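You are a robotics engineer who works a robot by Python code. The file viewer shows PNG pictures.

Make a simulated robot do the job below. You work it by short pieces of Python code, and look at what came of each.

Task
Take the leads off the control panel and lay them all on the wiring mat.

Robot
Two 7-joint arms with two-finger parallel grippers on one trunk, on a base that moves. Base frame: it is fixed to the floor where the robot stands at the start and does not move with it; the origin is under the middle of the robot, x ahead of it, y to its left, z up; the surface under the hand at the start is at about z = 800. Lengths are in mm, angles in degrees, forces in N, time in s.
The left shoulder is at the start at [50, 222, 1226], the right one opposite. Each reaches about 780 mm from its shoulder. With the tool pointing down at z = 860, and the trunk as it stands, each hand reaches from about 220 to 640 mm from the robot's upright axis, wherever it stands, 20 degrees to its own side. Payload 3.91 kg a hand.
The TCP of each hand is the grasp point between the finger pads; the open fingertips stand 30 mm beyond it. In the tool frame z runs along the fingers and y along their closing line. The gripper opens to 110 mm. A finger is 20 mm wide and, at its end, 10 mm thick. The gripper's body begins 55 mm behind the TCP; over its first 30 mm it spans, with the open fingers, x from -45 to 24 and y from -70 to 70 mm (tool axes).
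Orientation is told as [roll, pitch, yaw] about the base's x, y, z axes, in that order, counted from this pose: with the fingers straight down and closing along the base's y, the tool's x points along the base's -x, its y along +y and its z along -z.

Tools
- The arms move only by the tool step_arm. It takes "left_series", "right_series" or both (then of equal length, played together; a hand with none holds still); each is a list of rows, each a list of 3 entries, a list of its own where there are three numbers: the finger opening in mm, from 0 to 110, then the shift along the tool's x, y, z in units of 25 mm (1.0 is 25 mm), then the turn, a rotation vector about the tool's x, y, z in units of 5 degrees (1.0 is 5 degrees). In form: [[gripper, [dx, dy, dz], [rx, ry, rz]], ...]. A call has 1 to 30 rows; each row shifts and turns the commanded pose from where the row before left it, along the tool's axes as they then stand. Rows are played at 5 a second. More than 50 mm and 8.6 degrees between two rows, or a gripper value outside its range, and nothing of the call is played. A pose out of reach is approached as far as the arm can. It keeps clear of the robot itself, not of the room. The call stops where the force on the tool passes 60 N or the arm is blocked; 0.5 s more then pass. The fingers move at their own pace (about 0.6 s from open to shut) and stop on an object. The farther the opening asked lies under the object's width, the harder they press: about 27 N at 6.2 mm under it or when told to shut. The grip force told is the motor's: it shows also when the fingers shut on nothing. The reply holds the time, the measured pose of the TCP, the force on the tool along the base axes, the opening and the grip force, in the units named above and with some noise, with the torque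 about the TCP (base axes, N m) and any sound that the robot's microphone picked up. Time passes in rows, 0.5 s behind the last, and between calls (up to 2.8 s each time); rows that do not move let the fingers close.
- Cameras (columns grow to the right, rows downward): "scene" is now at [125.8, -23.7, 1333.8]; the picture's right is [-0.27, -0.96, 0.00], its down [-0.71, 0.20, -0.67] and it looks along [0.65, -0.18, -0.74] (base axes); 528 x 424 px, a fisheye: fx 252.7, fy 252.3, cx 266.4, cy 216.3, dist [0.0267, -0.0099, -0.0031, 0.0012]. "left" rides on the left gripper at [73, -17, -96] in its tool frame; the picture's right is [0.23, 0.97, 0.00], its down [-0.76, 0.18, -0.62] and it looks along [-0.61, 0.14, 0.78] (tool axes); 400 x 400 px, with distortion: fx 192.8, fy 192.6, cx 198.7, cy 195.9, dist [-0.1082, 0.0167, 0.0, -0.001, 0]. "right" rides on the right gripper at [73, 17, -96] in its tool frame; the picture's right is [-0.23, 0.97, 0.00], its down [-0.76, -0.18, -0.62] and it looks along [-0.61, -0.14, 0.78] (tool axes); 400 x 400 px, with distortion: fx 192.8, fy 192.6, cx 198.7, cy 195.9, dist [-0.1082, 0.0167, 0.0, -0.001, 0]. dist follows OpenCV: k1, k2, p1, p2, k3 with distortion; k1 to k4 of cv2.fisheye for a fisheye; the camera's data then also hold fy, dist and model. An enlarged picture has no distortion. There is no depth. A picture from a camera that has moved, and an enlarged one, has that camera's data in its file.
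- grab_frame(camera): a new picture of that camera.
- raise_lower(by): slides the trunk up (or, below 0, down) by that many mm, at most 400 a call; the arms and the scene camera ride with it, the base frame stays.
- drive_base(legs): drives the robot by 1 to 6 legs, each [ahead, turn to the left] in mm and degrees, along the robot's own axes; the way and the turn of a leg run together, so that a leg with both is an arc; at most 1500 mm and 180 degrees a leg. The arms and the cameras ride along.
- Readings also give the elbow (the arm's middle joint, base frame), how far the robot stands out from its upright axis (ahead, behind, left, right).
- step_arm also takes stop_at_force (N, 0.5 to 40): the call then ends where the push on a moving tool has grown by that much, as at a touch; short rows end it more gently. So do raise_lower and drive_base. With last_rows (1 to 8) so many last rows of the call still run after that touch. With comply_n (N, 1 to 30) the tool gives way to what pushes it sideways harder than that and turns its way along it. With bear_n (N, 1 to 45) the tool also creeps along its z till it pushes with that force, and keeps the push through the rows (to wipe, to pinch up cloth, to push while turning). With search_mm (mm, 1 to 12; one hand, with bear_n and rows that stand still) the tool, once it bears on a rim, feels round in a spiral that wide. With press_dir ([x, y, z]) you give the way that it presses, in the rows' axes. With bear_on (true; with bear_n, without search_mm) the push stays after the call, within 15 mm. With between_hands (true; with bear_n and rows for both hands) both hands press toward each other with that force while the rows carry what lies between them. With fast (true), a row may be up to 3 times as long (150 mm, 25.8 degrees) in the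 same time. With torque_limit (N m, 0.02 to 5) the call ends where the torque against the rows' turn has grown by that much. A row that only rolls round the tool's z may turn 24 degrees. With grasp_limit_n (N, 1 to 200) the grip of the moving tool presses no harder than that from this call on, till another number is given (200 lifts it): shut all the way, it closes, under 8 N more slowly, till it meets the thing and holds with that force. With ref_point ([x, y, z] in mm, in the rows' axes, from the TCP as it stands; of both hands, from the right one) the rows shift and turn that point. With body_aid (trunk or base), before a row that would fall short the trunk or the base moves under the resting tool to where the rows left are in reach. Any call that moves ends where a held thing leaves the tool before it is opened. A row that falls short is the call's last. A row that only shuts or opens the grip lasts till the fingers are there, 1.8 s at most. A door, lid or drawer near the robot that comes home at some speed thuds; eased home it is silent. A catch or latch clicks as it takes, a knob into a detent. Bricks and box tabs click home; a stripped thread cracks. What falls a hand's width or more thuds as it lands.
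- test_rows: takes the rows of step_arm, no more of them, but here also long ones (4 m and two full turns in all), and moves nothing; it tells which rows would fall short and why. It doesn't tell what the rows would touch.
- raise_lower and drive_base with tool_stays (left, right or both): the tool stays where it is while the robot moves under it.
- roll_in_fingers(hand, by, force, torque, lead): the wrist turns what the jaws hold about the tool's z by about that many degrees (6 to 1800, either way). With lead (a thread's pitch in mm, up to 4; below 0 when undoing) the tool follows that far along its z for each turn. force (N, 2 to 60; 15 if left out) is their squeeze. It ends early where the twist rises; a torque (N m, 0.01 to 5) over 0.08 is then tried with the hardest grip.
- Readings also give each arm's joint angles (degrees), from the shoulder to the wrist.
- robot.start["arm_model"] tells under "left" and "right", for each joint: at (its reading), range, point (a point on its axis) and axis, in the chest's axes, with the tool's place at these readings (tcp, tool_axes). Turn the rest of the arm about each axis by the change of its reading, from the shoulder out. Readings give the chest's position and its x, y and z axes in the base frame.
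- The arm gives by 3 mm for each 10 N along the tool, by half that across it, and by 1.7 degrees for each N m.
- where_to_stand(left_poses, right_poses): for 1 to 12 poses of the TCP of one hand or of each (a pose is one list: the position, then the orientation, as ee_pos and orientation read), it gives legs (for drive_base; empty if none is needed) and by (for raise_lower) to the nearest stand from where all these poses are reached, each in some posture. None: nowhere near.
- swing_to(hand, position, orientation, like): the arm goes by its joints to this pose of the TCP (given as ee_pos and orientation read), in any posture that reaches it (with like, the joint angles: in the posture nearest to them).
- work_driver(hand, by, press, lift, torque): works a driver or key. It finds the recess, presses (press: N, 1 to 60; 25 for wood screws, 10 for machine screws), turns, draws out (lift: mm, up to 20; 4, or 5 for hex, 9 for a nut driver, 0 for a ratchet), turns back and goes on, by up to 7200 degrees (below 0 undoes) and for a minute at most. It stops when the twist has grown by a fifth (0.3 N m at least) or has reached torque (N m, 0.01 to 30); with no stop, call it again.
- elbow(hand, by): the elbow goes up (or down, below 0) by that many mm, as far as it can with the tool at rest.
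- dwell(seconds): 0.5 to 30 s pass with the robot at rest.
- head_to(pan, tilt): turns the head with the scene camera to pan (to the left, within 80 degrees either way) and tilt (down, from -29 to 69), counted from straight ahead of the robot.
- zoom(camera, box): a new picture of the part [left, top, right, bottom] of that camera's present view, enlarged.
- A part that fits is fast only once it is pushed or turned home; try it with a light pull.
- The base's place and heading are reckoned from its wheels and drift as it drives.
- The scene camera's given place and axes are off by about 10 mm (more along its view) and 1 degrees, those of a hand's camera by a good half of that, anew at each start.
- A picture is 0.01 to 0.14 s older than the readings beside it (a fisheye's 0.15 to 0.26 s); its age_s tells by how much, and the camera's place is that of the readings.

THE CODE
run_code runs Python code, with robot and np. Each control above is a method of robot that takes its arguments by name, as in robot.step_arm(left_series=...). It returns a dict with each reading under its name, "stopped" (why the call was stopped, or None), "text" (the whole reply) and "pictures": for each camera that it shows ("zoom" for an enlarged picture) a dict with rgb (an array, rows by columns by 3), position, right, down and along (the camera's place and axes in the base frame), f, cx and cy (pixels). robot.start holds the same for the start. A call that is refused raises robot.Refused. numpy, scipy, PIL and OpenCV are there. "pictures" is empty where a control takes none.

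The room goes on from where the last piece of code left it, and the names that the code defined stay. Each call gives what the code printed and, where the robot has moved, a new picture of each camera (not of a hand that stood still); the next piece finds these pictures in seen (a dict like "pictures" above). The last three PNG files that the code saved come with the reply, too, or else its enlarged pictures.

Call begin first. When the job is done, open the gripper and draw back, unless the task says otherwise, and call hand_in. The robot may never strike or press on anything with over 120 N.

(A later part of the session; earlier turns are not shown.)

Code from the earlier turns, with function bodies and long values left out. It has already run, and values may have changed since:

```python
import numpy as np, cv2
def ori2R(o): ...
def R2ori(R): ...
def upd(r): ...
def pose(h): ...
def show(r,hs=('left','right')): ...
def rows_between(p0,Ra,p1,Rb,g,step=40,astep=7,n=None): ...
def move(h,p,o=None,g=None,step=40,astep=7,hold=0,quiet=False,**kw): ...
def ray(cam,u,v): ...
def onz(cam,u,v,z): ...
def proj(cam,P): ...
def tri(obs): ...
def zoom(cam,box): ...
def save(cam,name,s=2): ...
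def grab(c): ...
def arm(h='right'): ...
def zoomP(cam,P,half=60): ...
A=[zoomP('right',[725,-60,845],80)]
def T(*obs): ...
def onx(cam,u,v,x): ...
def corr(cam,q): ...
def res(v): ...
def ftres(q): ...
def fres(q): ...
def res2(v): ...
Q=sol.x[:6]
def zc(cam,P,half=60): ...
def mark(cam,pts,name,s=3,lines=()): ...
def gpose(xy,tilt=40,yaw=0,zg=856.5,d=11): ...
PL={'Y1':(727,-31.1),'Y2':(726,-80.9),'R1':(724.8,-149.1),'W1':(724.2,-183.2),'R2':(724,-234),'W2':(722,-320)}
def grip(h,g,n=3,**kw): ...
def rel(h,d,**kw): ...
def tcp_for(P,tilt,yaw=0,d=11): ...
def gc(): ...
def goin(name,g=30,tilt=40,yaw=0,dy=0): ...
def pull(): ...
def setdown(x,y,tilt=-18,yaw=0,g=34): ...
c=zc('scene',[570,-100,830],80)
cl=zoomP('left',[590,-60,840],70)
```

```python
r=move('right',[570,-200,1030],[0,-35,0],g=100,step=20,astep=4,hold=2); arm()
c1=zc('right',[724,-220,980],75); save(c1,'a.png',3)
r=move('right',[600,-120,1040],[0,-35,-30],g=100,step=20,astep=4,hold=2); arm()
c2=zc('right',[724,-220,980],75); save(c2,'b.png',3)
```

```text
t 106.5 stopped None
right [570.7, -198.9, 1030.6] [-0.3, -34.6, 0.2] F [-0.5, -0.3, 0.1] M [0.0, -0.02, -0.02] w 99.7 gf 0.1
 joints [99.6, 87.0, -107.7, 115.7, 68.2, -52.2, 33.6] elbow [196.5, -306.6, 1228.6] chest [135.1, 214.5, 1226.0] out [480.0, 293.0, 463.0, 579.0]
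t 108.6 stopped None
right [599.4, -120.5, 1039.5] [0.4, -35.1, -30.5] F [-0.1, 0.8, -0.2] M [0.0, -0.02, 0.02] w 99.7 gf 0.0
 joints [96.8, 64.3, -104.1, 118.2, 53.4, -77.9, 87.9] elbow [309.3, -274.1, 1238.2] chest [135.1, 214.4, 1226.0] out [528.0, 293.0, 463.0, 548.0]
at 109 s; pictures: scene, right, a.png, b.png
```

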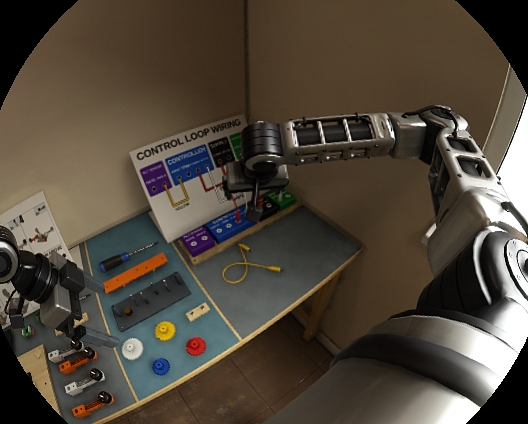

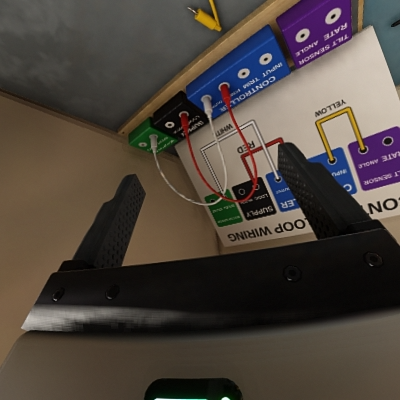

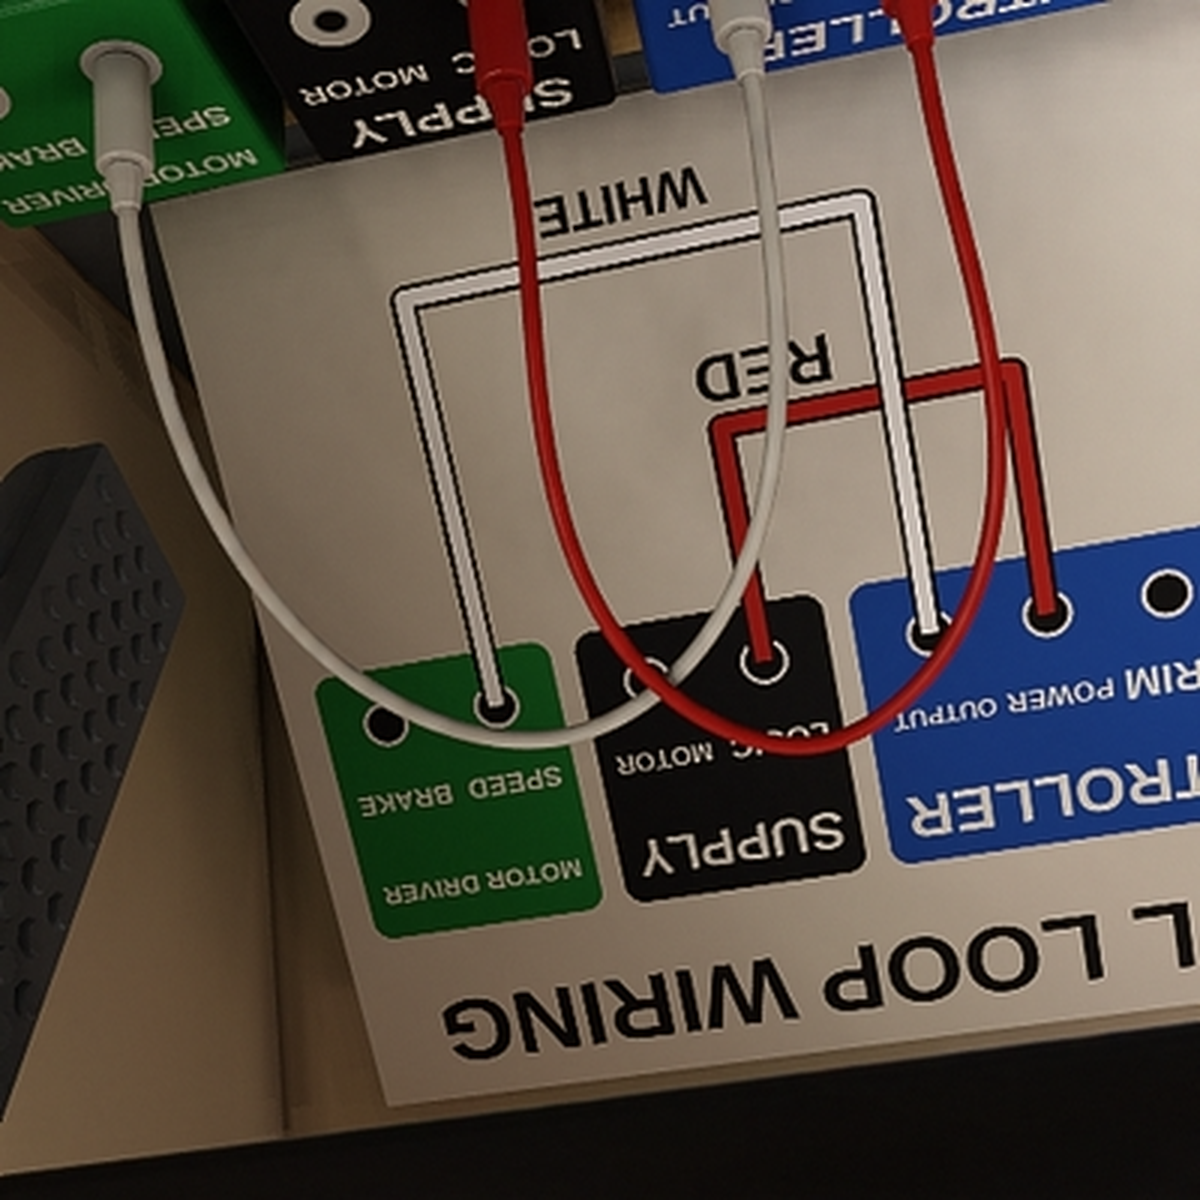

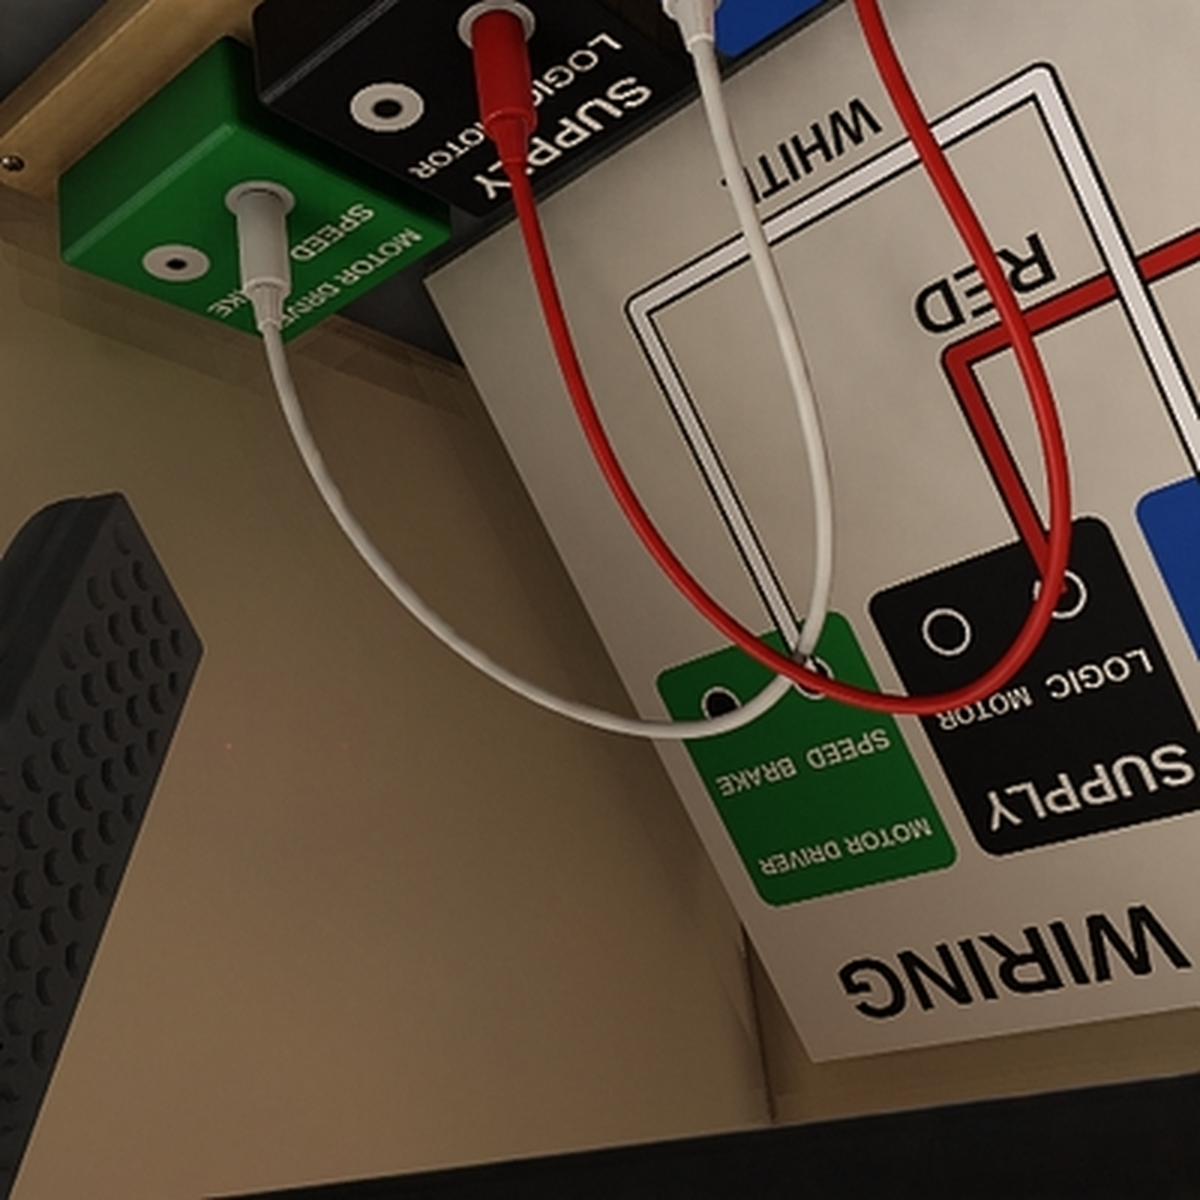

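```python
print('W2base',T((c1,121,66,3),(c2,259,203,3),(corr(A[2],Q),141,722,3)))
print('W2top',T((c1,126,208,3),(c2,269,326,3)))
print('R2top',T((c1,511,128,3),(c2,513,166,3)))
print('MOTOR',T((c1,329,20,3),(c2,387,107,3)))
print('cross',T((c1,662,690,3),(c2,797,672,3)))
o1,d1=ray(c1,280/3,1000/3);o2,d2=ray(c2,765/3,1050/3)
t=np.linalg.solve(np.array([d1[:2],-d2[:2]]).T,(o2-o1)[:2]); print('room corner',o1+t[0]*d1)
print('table edge',onz(c2,420/3,352/3,801),onz(c2,10/3,162/3,812))
p,R=gpose(PL['R2'])
print(robot.test_rows(right_series=rows_between(*pose('right'),p,R,30))['text'])
r=move('right',[620,-220,965],R,g=30,step=20,astep=4); arm()
r=move('right',p-50*R[:,2],R,g=30,step=12,hold=2); arm()
c=zc('right',[*PL['R2'],855],110); mark(c,[[*PL[k],z] for k in ('R2','W1','W2','R1') for z in (838,874)],'a.png',2)
```

```text
W2base (array([ 715. , -314.5,  842.8]), [0.9, 0.2, 1.0])
W2top (array([ 716.5, -315.9,  876.1]), [0.1, 0.1])
R2top (array([ 717.8, -232.5,  876.5]), [0.2, 0.2])
MOTOR (array([ 718.2, -269.1,  839.9]), [0.1, 0.1])
cross (array([ 784. , -225. ,  981.2]), [0.7, 0.7])
room corner [1017.7 -413.9 1020.1]
table edge [ 850.3 -400.3  801. ] [ 681.9 -374.7  812. ]
every row is in reach
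t 110.7 stopped None
right [621.0, -220.6, 965.1] [-0.1, -39.9, 0.5] F [-0.4, -0.7, -0.8] M [-0.04, 0.05, -0.02] w 29.9 gf 0.0
 joints [87.1, 77.8, -109.7, 100.5, 59.7, -32.6, 38.0] elbow [244.5, -299.9, 1219.0] chest [136.0, 214.9, 1231.6] out [532.0, 293.0, 463.0, 569.0]
t 112.5 stopped None
right [680.6, -233.6, 911.1] [0.0, -39.9, -0.2] F [-0.4, 0.4, 0.8] M [0.0, -0.01, 0.02] w 29.9 gf 0.0
 joints [80.1, 63.7, -110.4, 79.6, 67.3, -23.1, 32.8] elbow [310.4, -274.9, 1197.2] chest [135.9, 214.8, 1231.5] out [591.0, 293.0, 463.0, 543.0]
at 113 s; pictures: scene, right, a.png
```

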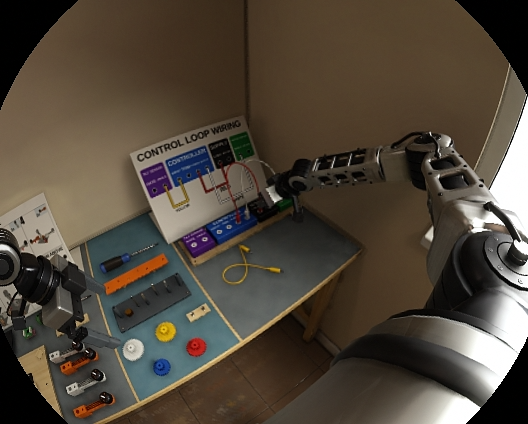

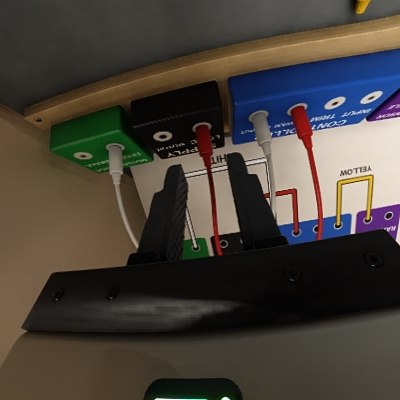

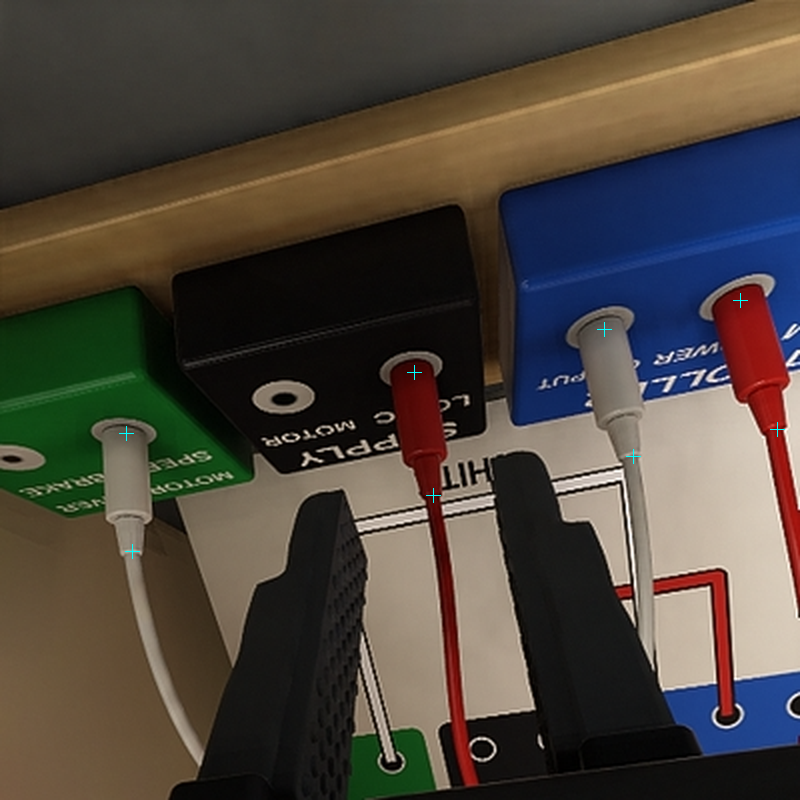

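```python
def take(name,g=30,yaw=0):
    r=goin(name,g,yaw=yaw)
    if r['stopped']: return False
    p,R=gpose(PL[name],40,yaw)
    if np.linalg.norm(pose('right')[0]-p)>1.2: move('right',p,R,hold=2)
    return pull()
print(take('R2'))
c=zc('right',[*PL['R2'],875],70); save(c,'a.png',2)
```

```text
t 115.3 stopped None
right [712.1, -234.4, 872.4] [-0.2, -40.2, 0.3] F [0.2, -0.9, 0.3] M [0.02, -0.01, 0.02] w 29.9 gf 0.1
t 116.0 stopped None
right [712.4, -233.1, 870.2] [-0.2, -40.2, 0.2] F [0.2, 0.4, 0.3] M [-0.04, -0.01, 0.04] w 29.9 gf 0.1
t 117.2 stopped None
right [712.4, -233.1, 870.2] [0.1, -39.8, 0.0] F [0.1, 0.1, 0.0] M [0.03, -0.01, -0.02] w 10.6 gf 27.0
t 119.4 stopped None
right [712.1, -232.7, 887.5] [0.2, -40.0, 0.0] F [-0.7, -0.5, 0.0] M [-0.01, 0.0, 0.01] w 10.6 gf 26.4
heard pop
t 120.6 stopped None
right [714.1, -234.5, 906.8] [0.1, -39.9, 0.0] F [-0.2, -0.2, 0.1] M [-0.01, -0.02, 0.0] w 10.6 gf 27.0
True
at 121 s; pictures: scene, right, a.png
```

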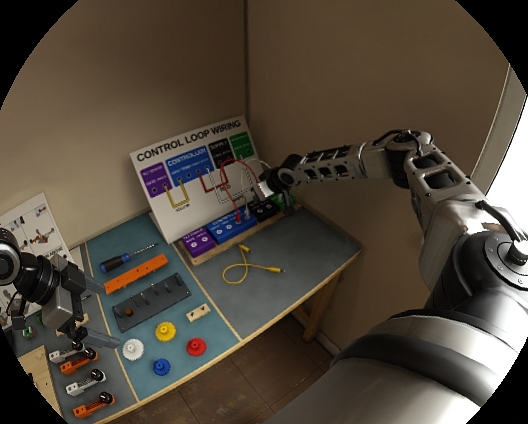

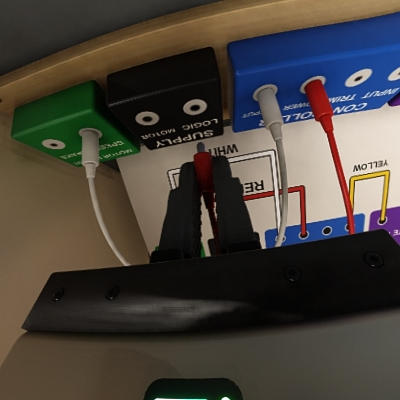

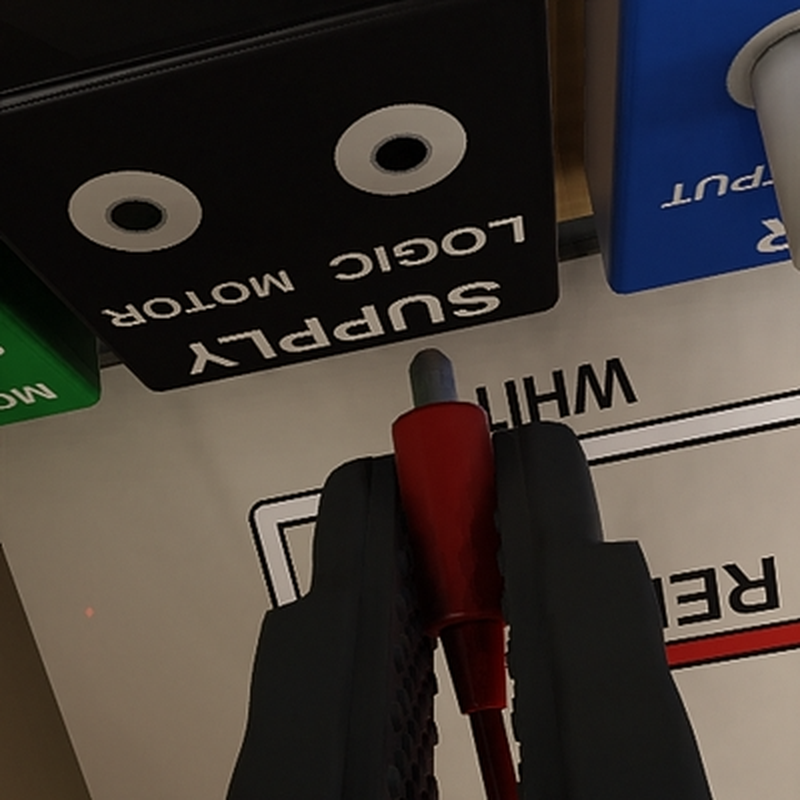

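```python
r=move('right',*tcp_for([630,-230,895],25),step=12,astep=3); arm()
r=move('right',*tcp_for([525,-230,850],-18,12),step=12,astep=3); arm()
setdown(520,-230,-18,12); arm()
r=move('right',[500,-230,1030],[0,-5,0],step=20,astep=4,hold=2); arm()
c=zc('scene',[640,-160,860],65); save(c,'b.png',2)
cl=zoomP('left',[640,-160,840],55); save(cl,'c.png',2)
```

```text
t 122.8 stopped None
right [622.8, -230.3, 912.9] [-0.1, -24.9, -0.1] F [0.5, 0.7, -0.9] M [0.01, 0.02, -0.01] w 10.6 gf 27.0
 joints [85.6, 68.3, -112.9, 87.4, 78.1, -39.6, 24.3] elbow [289.3, -281.1, 1217.5] chest [136.2, 215.6, 1232.6] out [527.0, 293.0, 463.0, 553.0]
t 126.3 stopped None
right [530.4, -227.9, 866.9] [0.2, 17.9, 12.2] F [-1.0, -0.7, 0.7] M [0.03, 0.01, 0.0] w 10.6 gf 27.1
 joints [83.5, 56.2, -116.8, 73.3, 96.9, -76.1, 1.1] elbow [344.1, -258.0, 1194.4] chest [134.9, 214.8, 1228.2] out [520.0, 293.0, 463.0, 526.0]
t 128.9 stopped None
right [526.2, -228.8, 835.2] [-0.1, 18.4, 11.7] F [-0.2, 0.3, -0.4] M [-0.01, -0.03, 0.0] w 10.6 gf 26.9
t 129.7 stopped None
right [526.2, -228.7, 835.3] [-0.2, 18.4, 11.7] F [0.4, 0.0, 0.0] M [0.01, 0.02, 0.0] w 16.3 gf 0.1
t 130.8 stopped None
right [526.2, -228.8, 835.3] [-0.2, 18.4, 11.7] F [-0.1, -0.1, 0.2] M [0.02, 0.01, 0.0] w 34.2 gf 0.0
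t 132.6 stopped None
right [523.8, -228.5, 885.5] [-0.2, 18.4, 11.8] F [0.2, 1.0, -0.3] M [0.04, 0.01, -0.02] w 34.2 gf 0.0
 joints [86.0, 58.5, -116.8, 76.6, 96.2, -78.4, 2.7] elbow [335.0, -260.1, 1208.0] chest [135.4, 214.3, 1228.1] out [516.0, 293.0, 463.0, 532.0]
t 134.9 stopped None
right [501.1, -229.9, 1029.6] [0.1, -5.0, -0.1] F [-0.3, 0.6, 0.5] M [0.05, -0.03, -0.01] w 34.2 gf 0.1
 joints [102.1, 85.5, -104.4, 107.4, 88.6, -82.7, 19.4] elbow [203.8, -303.3, 1233.1] chest [135.3, 214.3, 1228.1] out [472.0, 293.0, 463.0, 576.0]
at 135 s; pictures: scene, right, b.png, c.png
```

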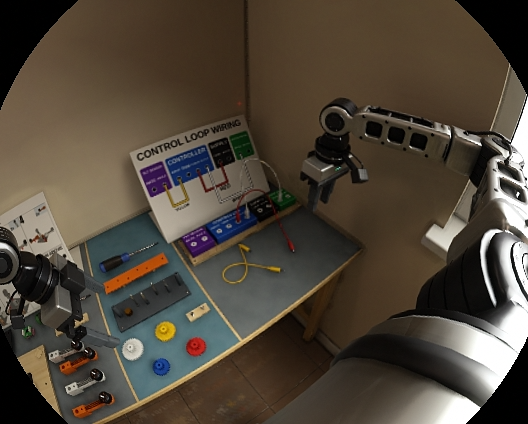

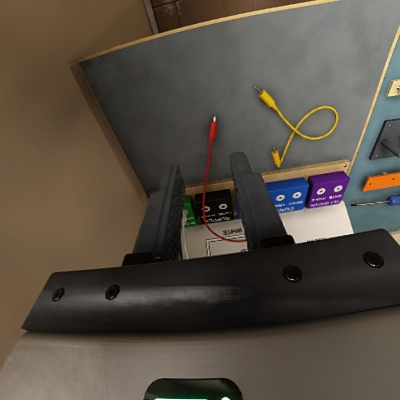

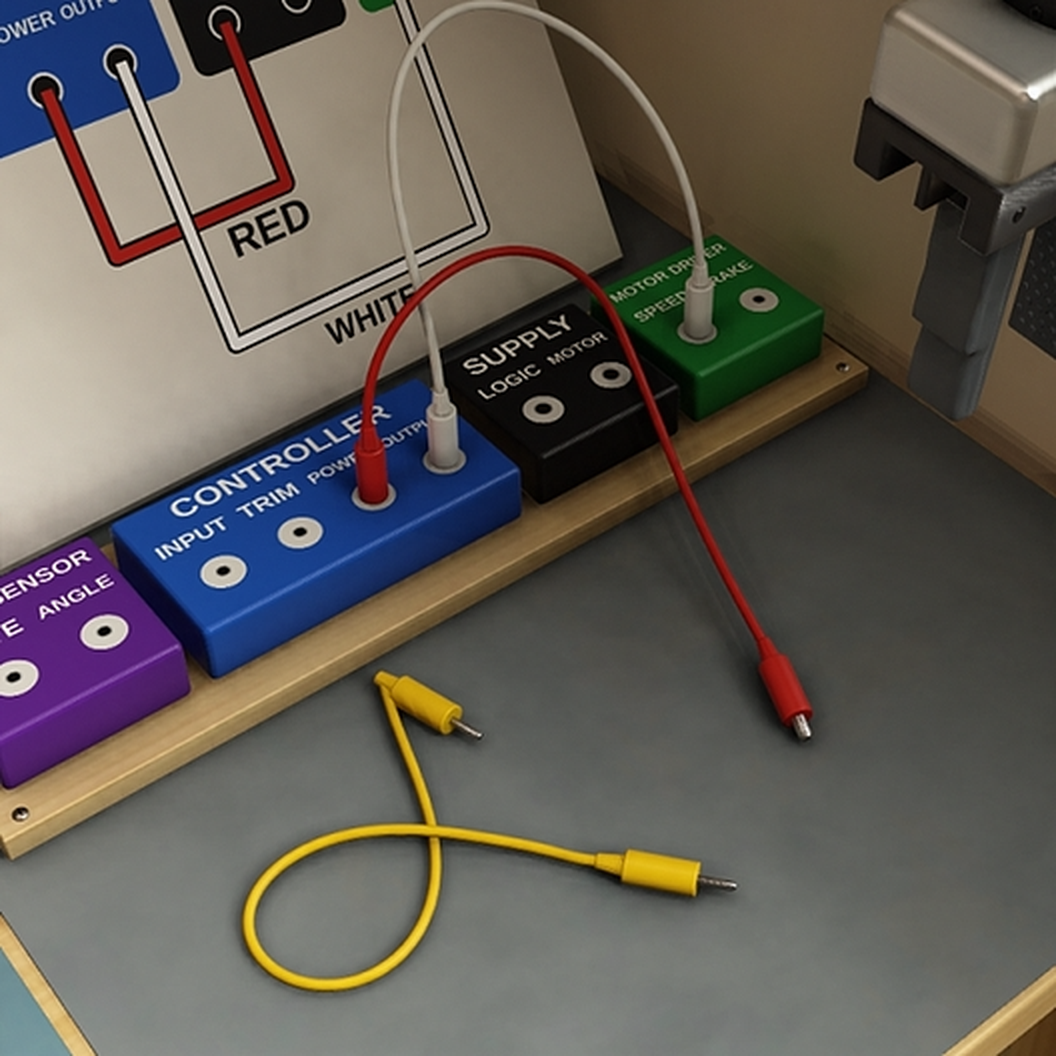

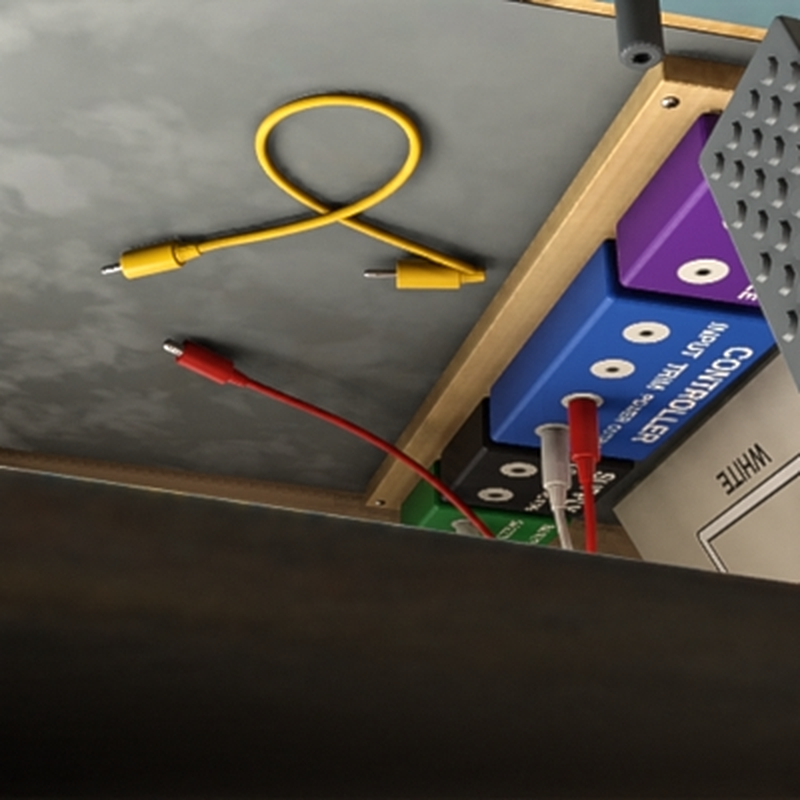

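```python
p,R=gpose(PL['R1'],40,-20)
r=move('right',[590,-110,1010],R,g=28,step=20,astep=4); arm()
r=move('right',p-50*R[:,2],R,g=28,step=12,hold=2); arm()
c=zc('right',[*PL['R1'],855],110); mark(c,[[*PL[k],z] for k in ('W1','W2','R1') for z in (838,874)],'a.png',2)
```

```text
t 137.6 stopped None
right [590.5, -109.4, 1008.9] [0.2, -39.9, -20.0] F [-0.5, 0.2, 0.2] M [-0.02, 0.01, -0.04] w 28.5 gf 0.1
 joints [94.3, 67.2, -110.9, 123.2, 40.5, -68.2, 87.7] elbow [295.1, -280.9, 1234.4] chest [135.6, 215.4, 1229.5] out [500.0, 293.0, 463.0, 556.0]
t 140.4 stopped None
right [683.3, -135.6, 910.0] [0.1, -40.2, -20.3] F [0.2, 0.4, -0.2] M [0.03, 0.06, 0.04] w 28.5 gf 0.0
 joints [81.6, 51.8, -112.0, 91.7, 36.0, -50.0, 88.1] elbow [360.9, -238.8, 1196.9] chest [135.5, 214.7, 1230.4] out [594.0, 293.0, 463.0, 514.0]
at 140 s; pictures: scene, right, a.png
```

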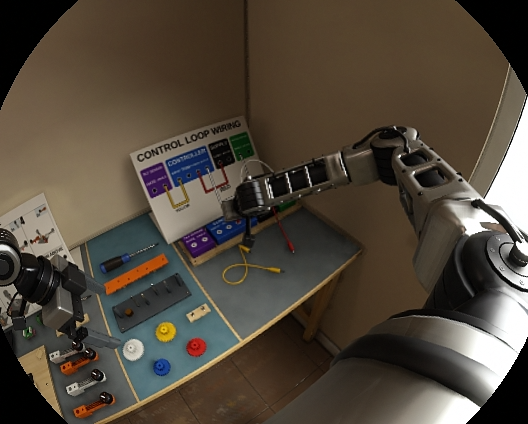

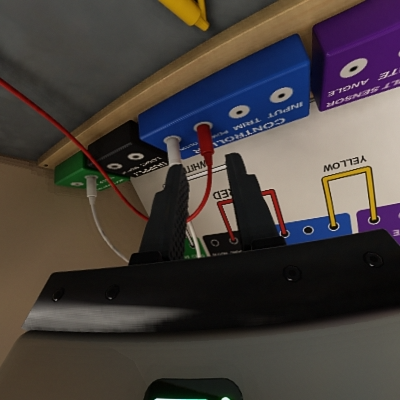

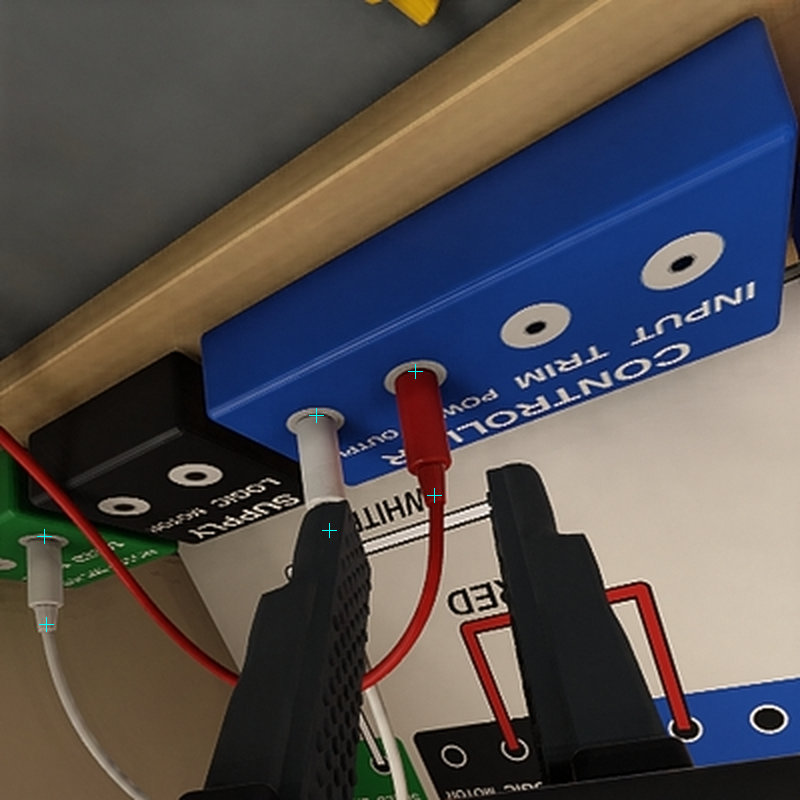

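```python
print(take('R1',g=24.5,yaw=-20))
c=zc('right',[*PL['R1'],875],90); save(c,'a.png',2)
```

```text
t 143.2 stopped None
right [713.7, -144.4, 871.9] [0.1, -39.7, -20.0] F [-0.3, -0.2, 0.4] M [0.01, 0.04, -0.02] w 24.6 gf 0.0
t 144.7 stopped None
right [712.8, -145.2, 871.3] [-0.4, -39.7, -19.9] F [-1.3, -2.3, 1.6] M [-0.04, -0.01, -0.02] w 10.2 gf 27.0
t 146.9 stopped None
right [713.6, -144.1, 889.3] [-0.1, -39.8, -19.9] F [-0.4, -1.0, -0.5] M [-0.01, 0.0, 0.01] w 10.1 gf 27.4
heard pop
t 148.2 stopped None
right [713.8, -145.6, 906.3] [-0.7, -39.7, -20.0] F [0.3, 0.0, 1.0] M [0.04, 0.0, -0.01] w 10.4 gf 26.7
True
at 148 s; pictures: scene, right, a.png
```

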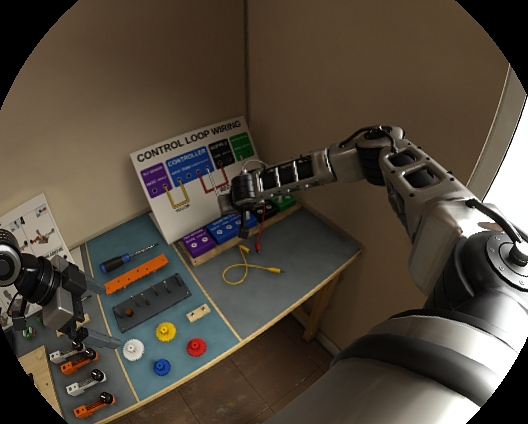

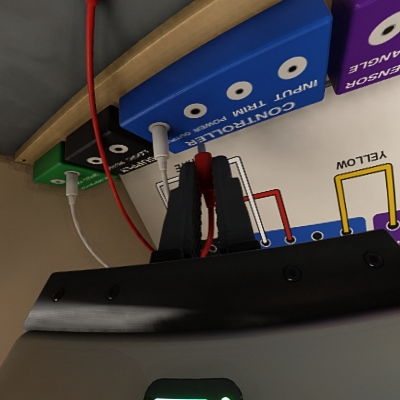

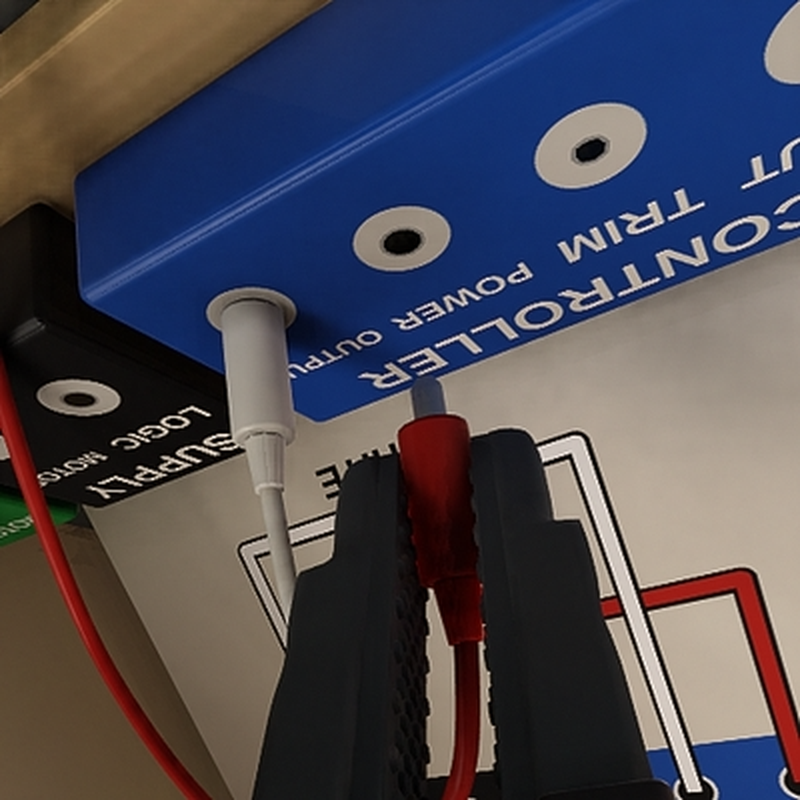

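```python
r=move('right',*tcp_for([660,-150,900],35,-20),step=12,astep=3)
r=move('right',*tcp_for([590,-195,900],15,-10),step=12,astep=3,hold=2); arm()
c=zc('scene',[620,-180,860],65); save(c,'b.png',2)
cl=zoomP('left',[620,-160,840],55); save(cl,'c.png',2)
```

```text
t 149.9 stopped None
right [649.5, -145.0, 915.5] [0.3, -35.0, -20.2] F [0.0, -0.4, 0.1] M [0.03, 0.08, 0.01] w 10.3 gf 26.5
t 152.1 stopped None
right [584.6, -195.0, 917.7] [-0.1, -14.9, -9.8] F [0.4, -1.0, 0.5] M [0.01, 0.03, 0.05] w 10.3 gf 26.8
 joints [87.6, 67.7, -112.8, 95.4, 75.6, -53.5, 41.5] elbow [294.1, -282.5, 1225.9] chest [135.8, 213.4, 1238.1] out [497.0, 293.0, 463.0, 555.0]
at 154 s; pictures: scene, right, b.png, c.png
```

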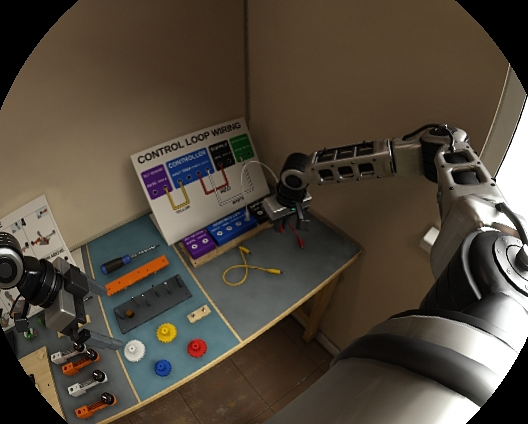

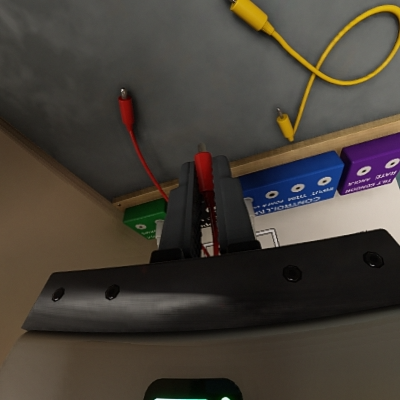

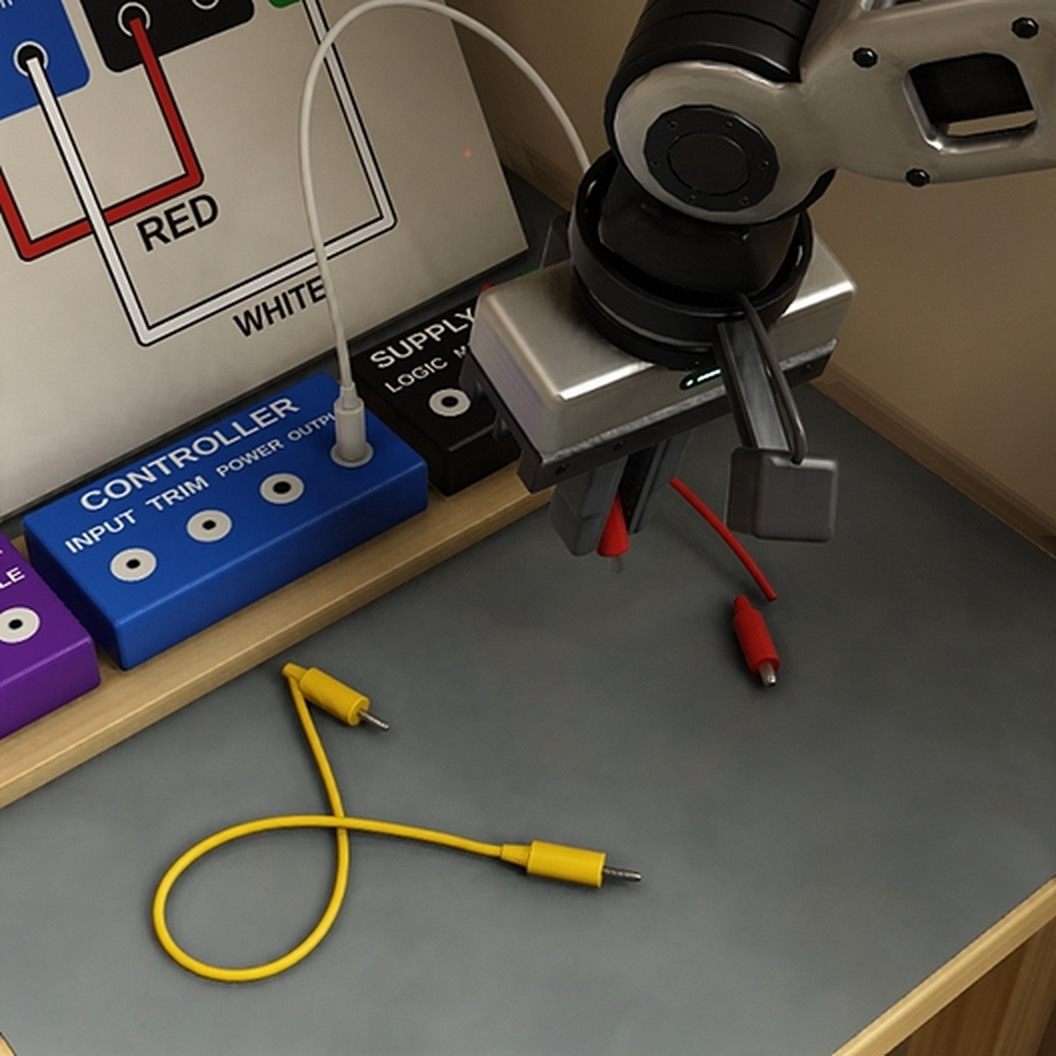

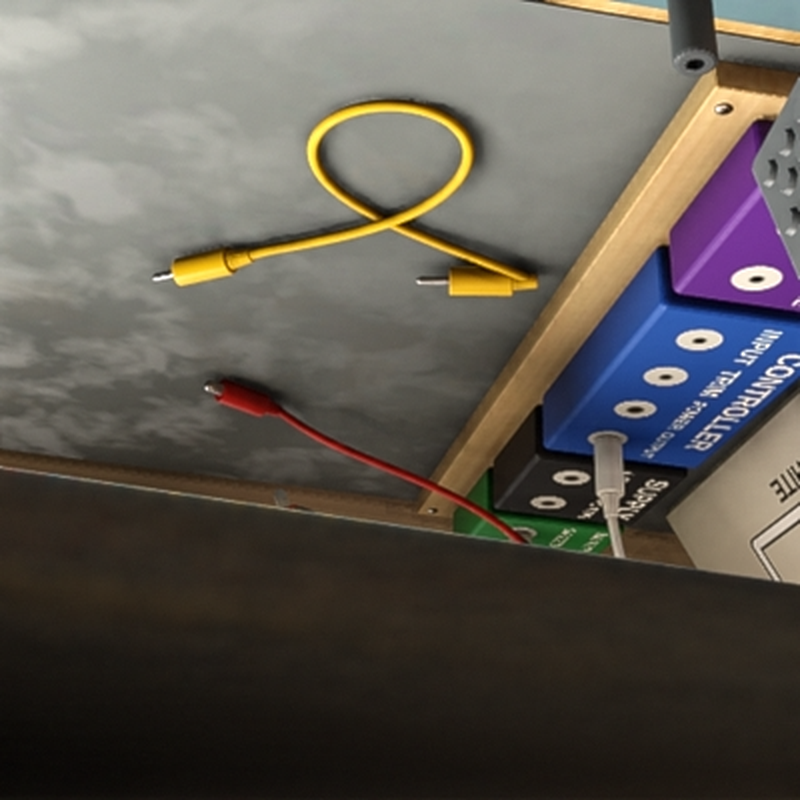

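```python
r=upd(robot.dwell(seconds=2))
c=zc('scene',[600,-230,830],40); save(c,'b.png',2)
c=zc('right',[590,-250,810],60); save(c,'c.png',2)
```

```text
at 156 s; pictures: scene, b.png, c.png
```

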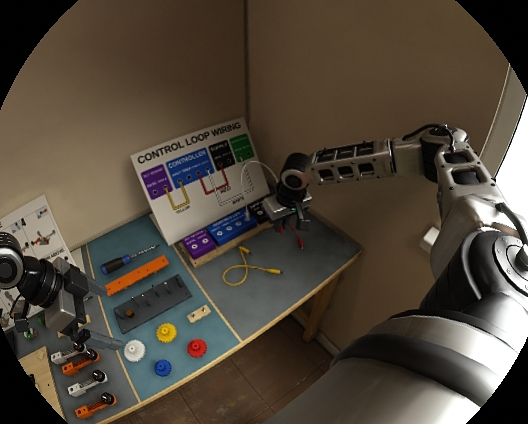

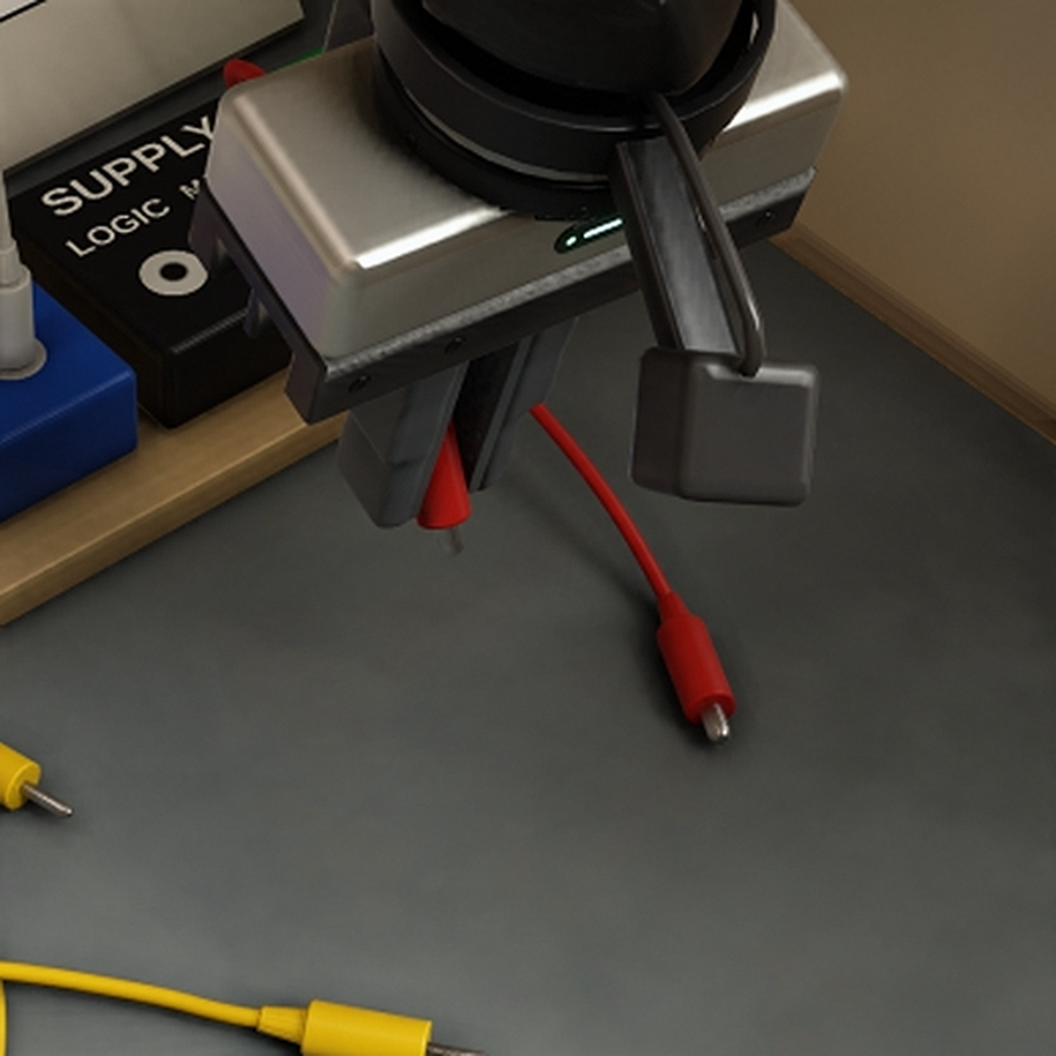

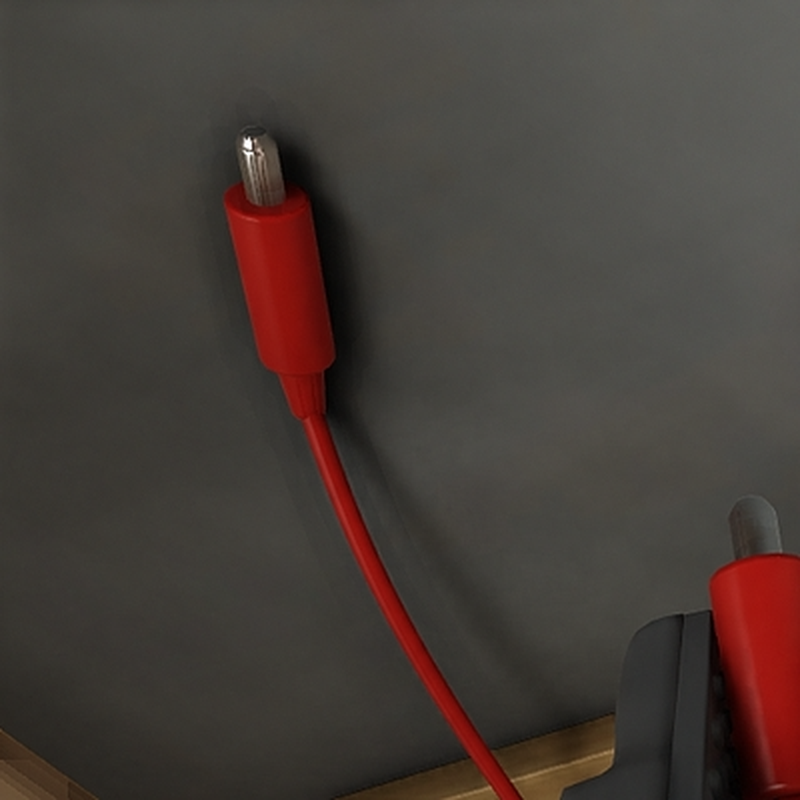

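```python
c=gc()
print('yellow pin',onz(c,232,2,807),'tail',onz(c,272,32,807),'red tail',onz(c,130,130,807))
r=move('right',*tcp_for([500,-170,875],0,-30),step=12,astep=3,hold=2); arm()
c=zc('scene',[580,-160,830],75); save(c,'a.png',2)
r=move('right',*tcp_for([478,-40,850],-18,-65),step=12,astep=3,hold=4); arm()
c=zc('scene',[580,-160,830],75); save(c,'b.png',2)
```

```text
yellow pin [ 522.1 -144.8  807. ] tail [ 550.5 -121.1  807. ] red tail [ 580.3 -272.   807. ]
t 157.9 stopped None
right [500.1, -168.7, 894.2] [-0.2, 0.0, -30.0] F [0.4, -0.2, -0.3] M [0.0, 0.0, -0.04] w 10.3 gf 26.5
 joints [85.9, 72.1, -113.1, 104.9, 81.1, -64.4, 62.6] elbow [273.7, -288.5, 1214.3] chest [135.5, 216.6, 1228.4] out [472.0, 293.0, 463.0, 565.0]
t 161.6 stopped None
right [480.2, -46.2, 869.5] [0.3, 18.3, -65.0] F [0.4, 0.6, -0.4] M [-0.01, 0.01, -0.01] w 10.2 gf 27.0
 joints [79.7, 61.7, -112.4, 105.9, 95.9, -56.0, 100.7] elbow [317.9, -270.6, 1192.9] chest [135.4, 216.5, 1228.2] out [472.0, 293.0, 463.0, 544.0]
at 162 s; pictures: scene, right, a.png, b.png
```

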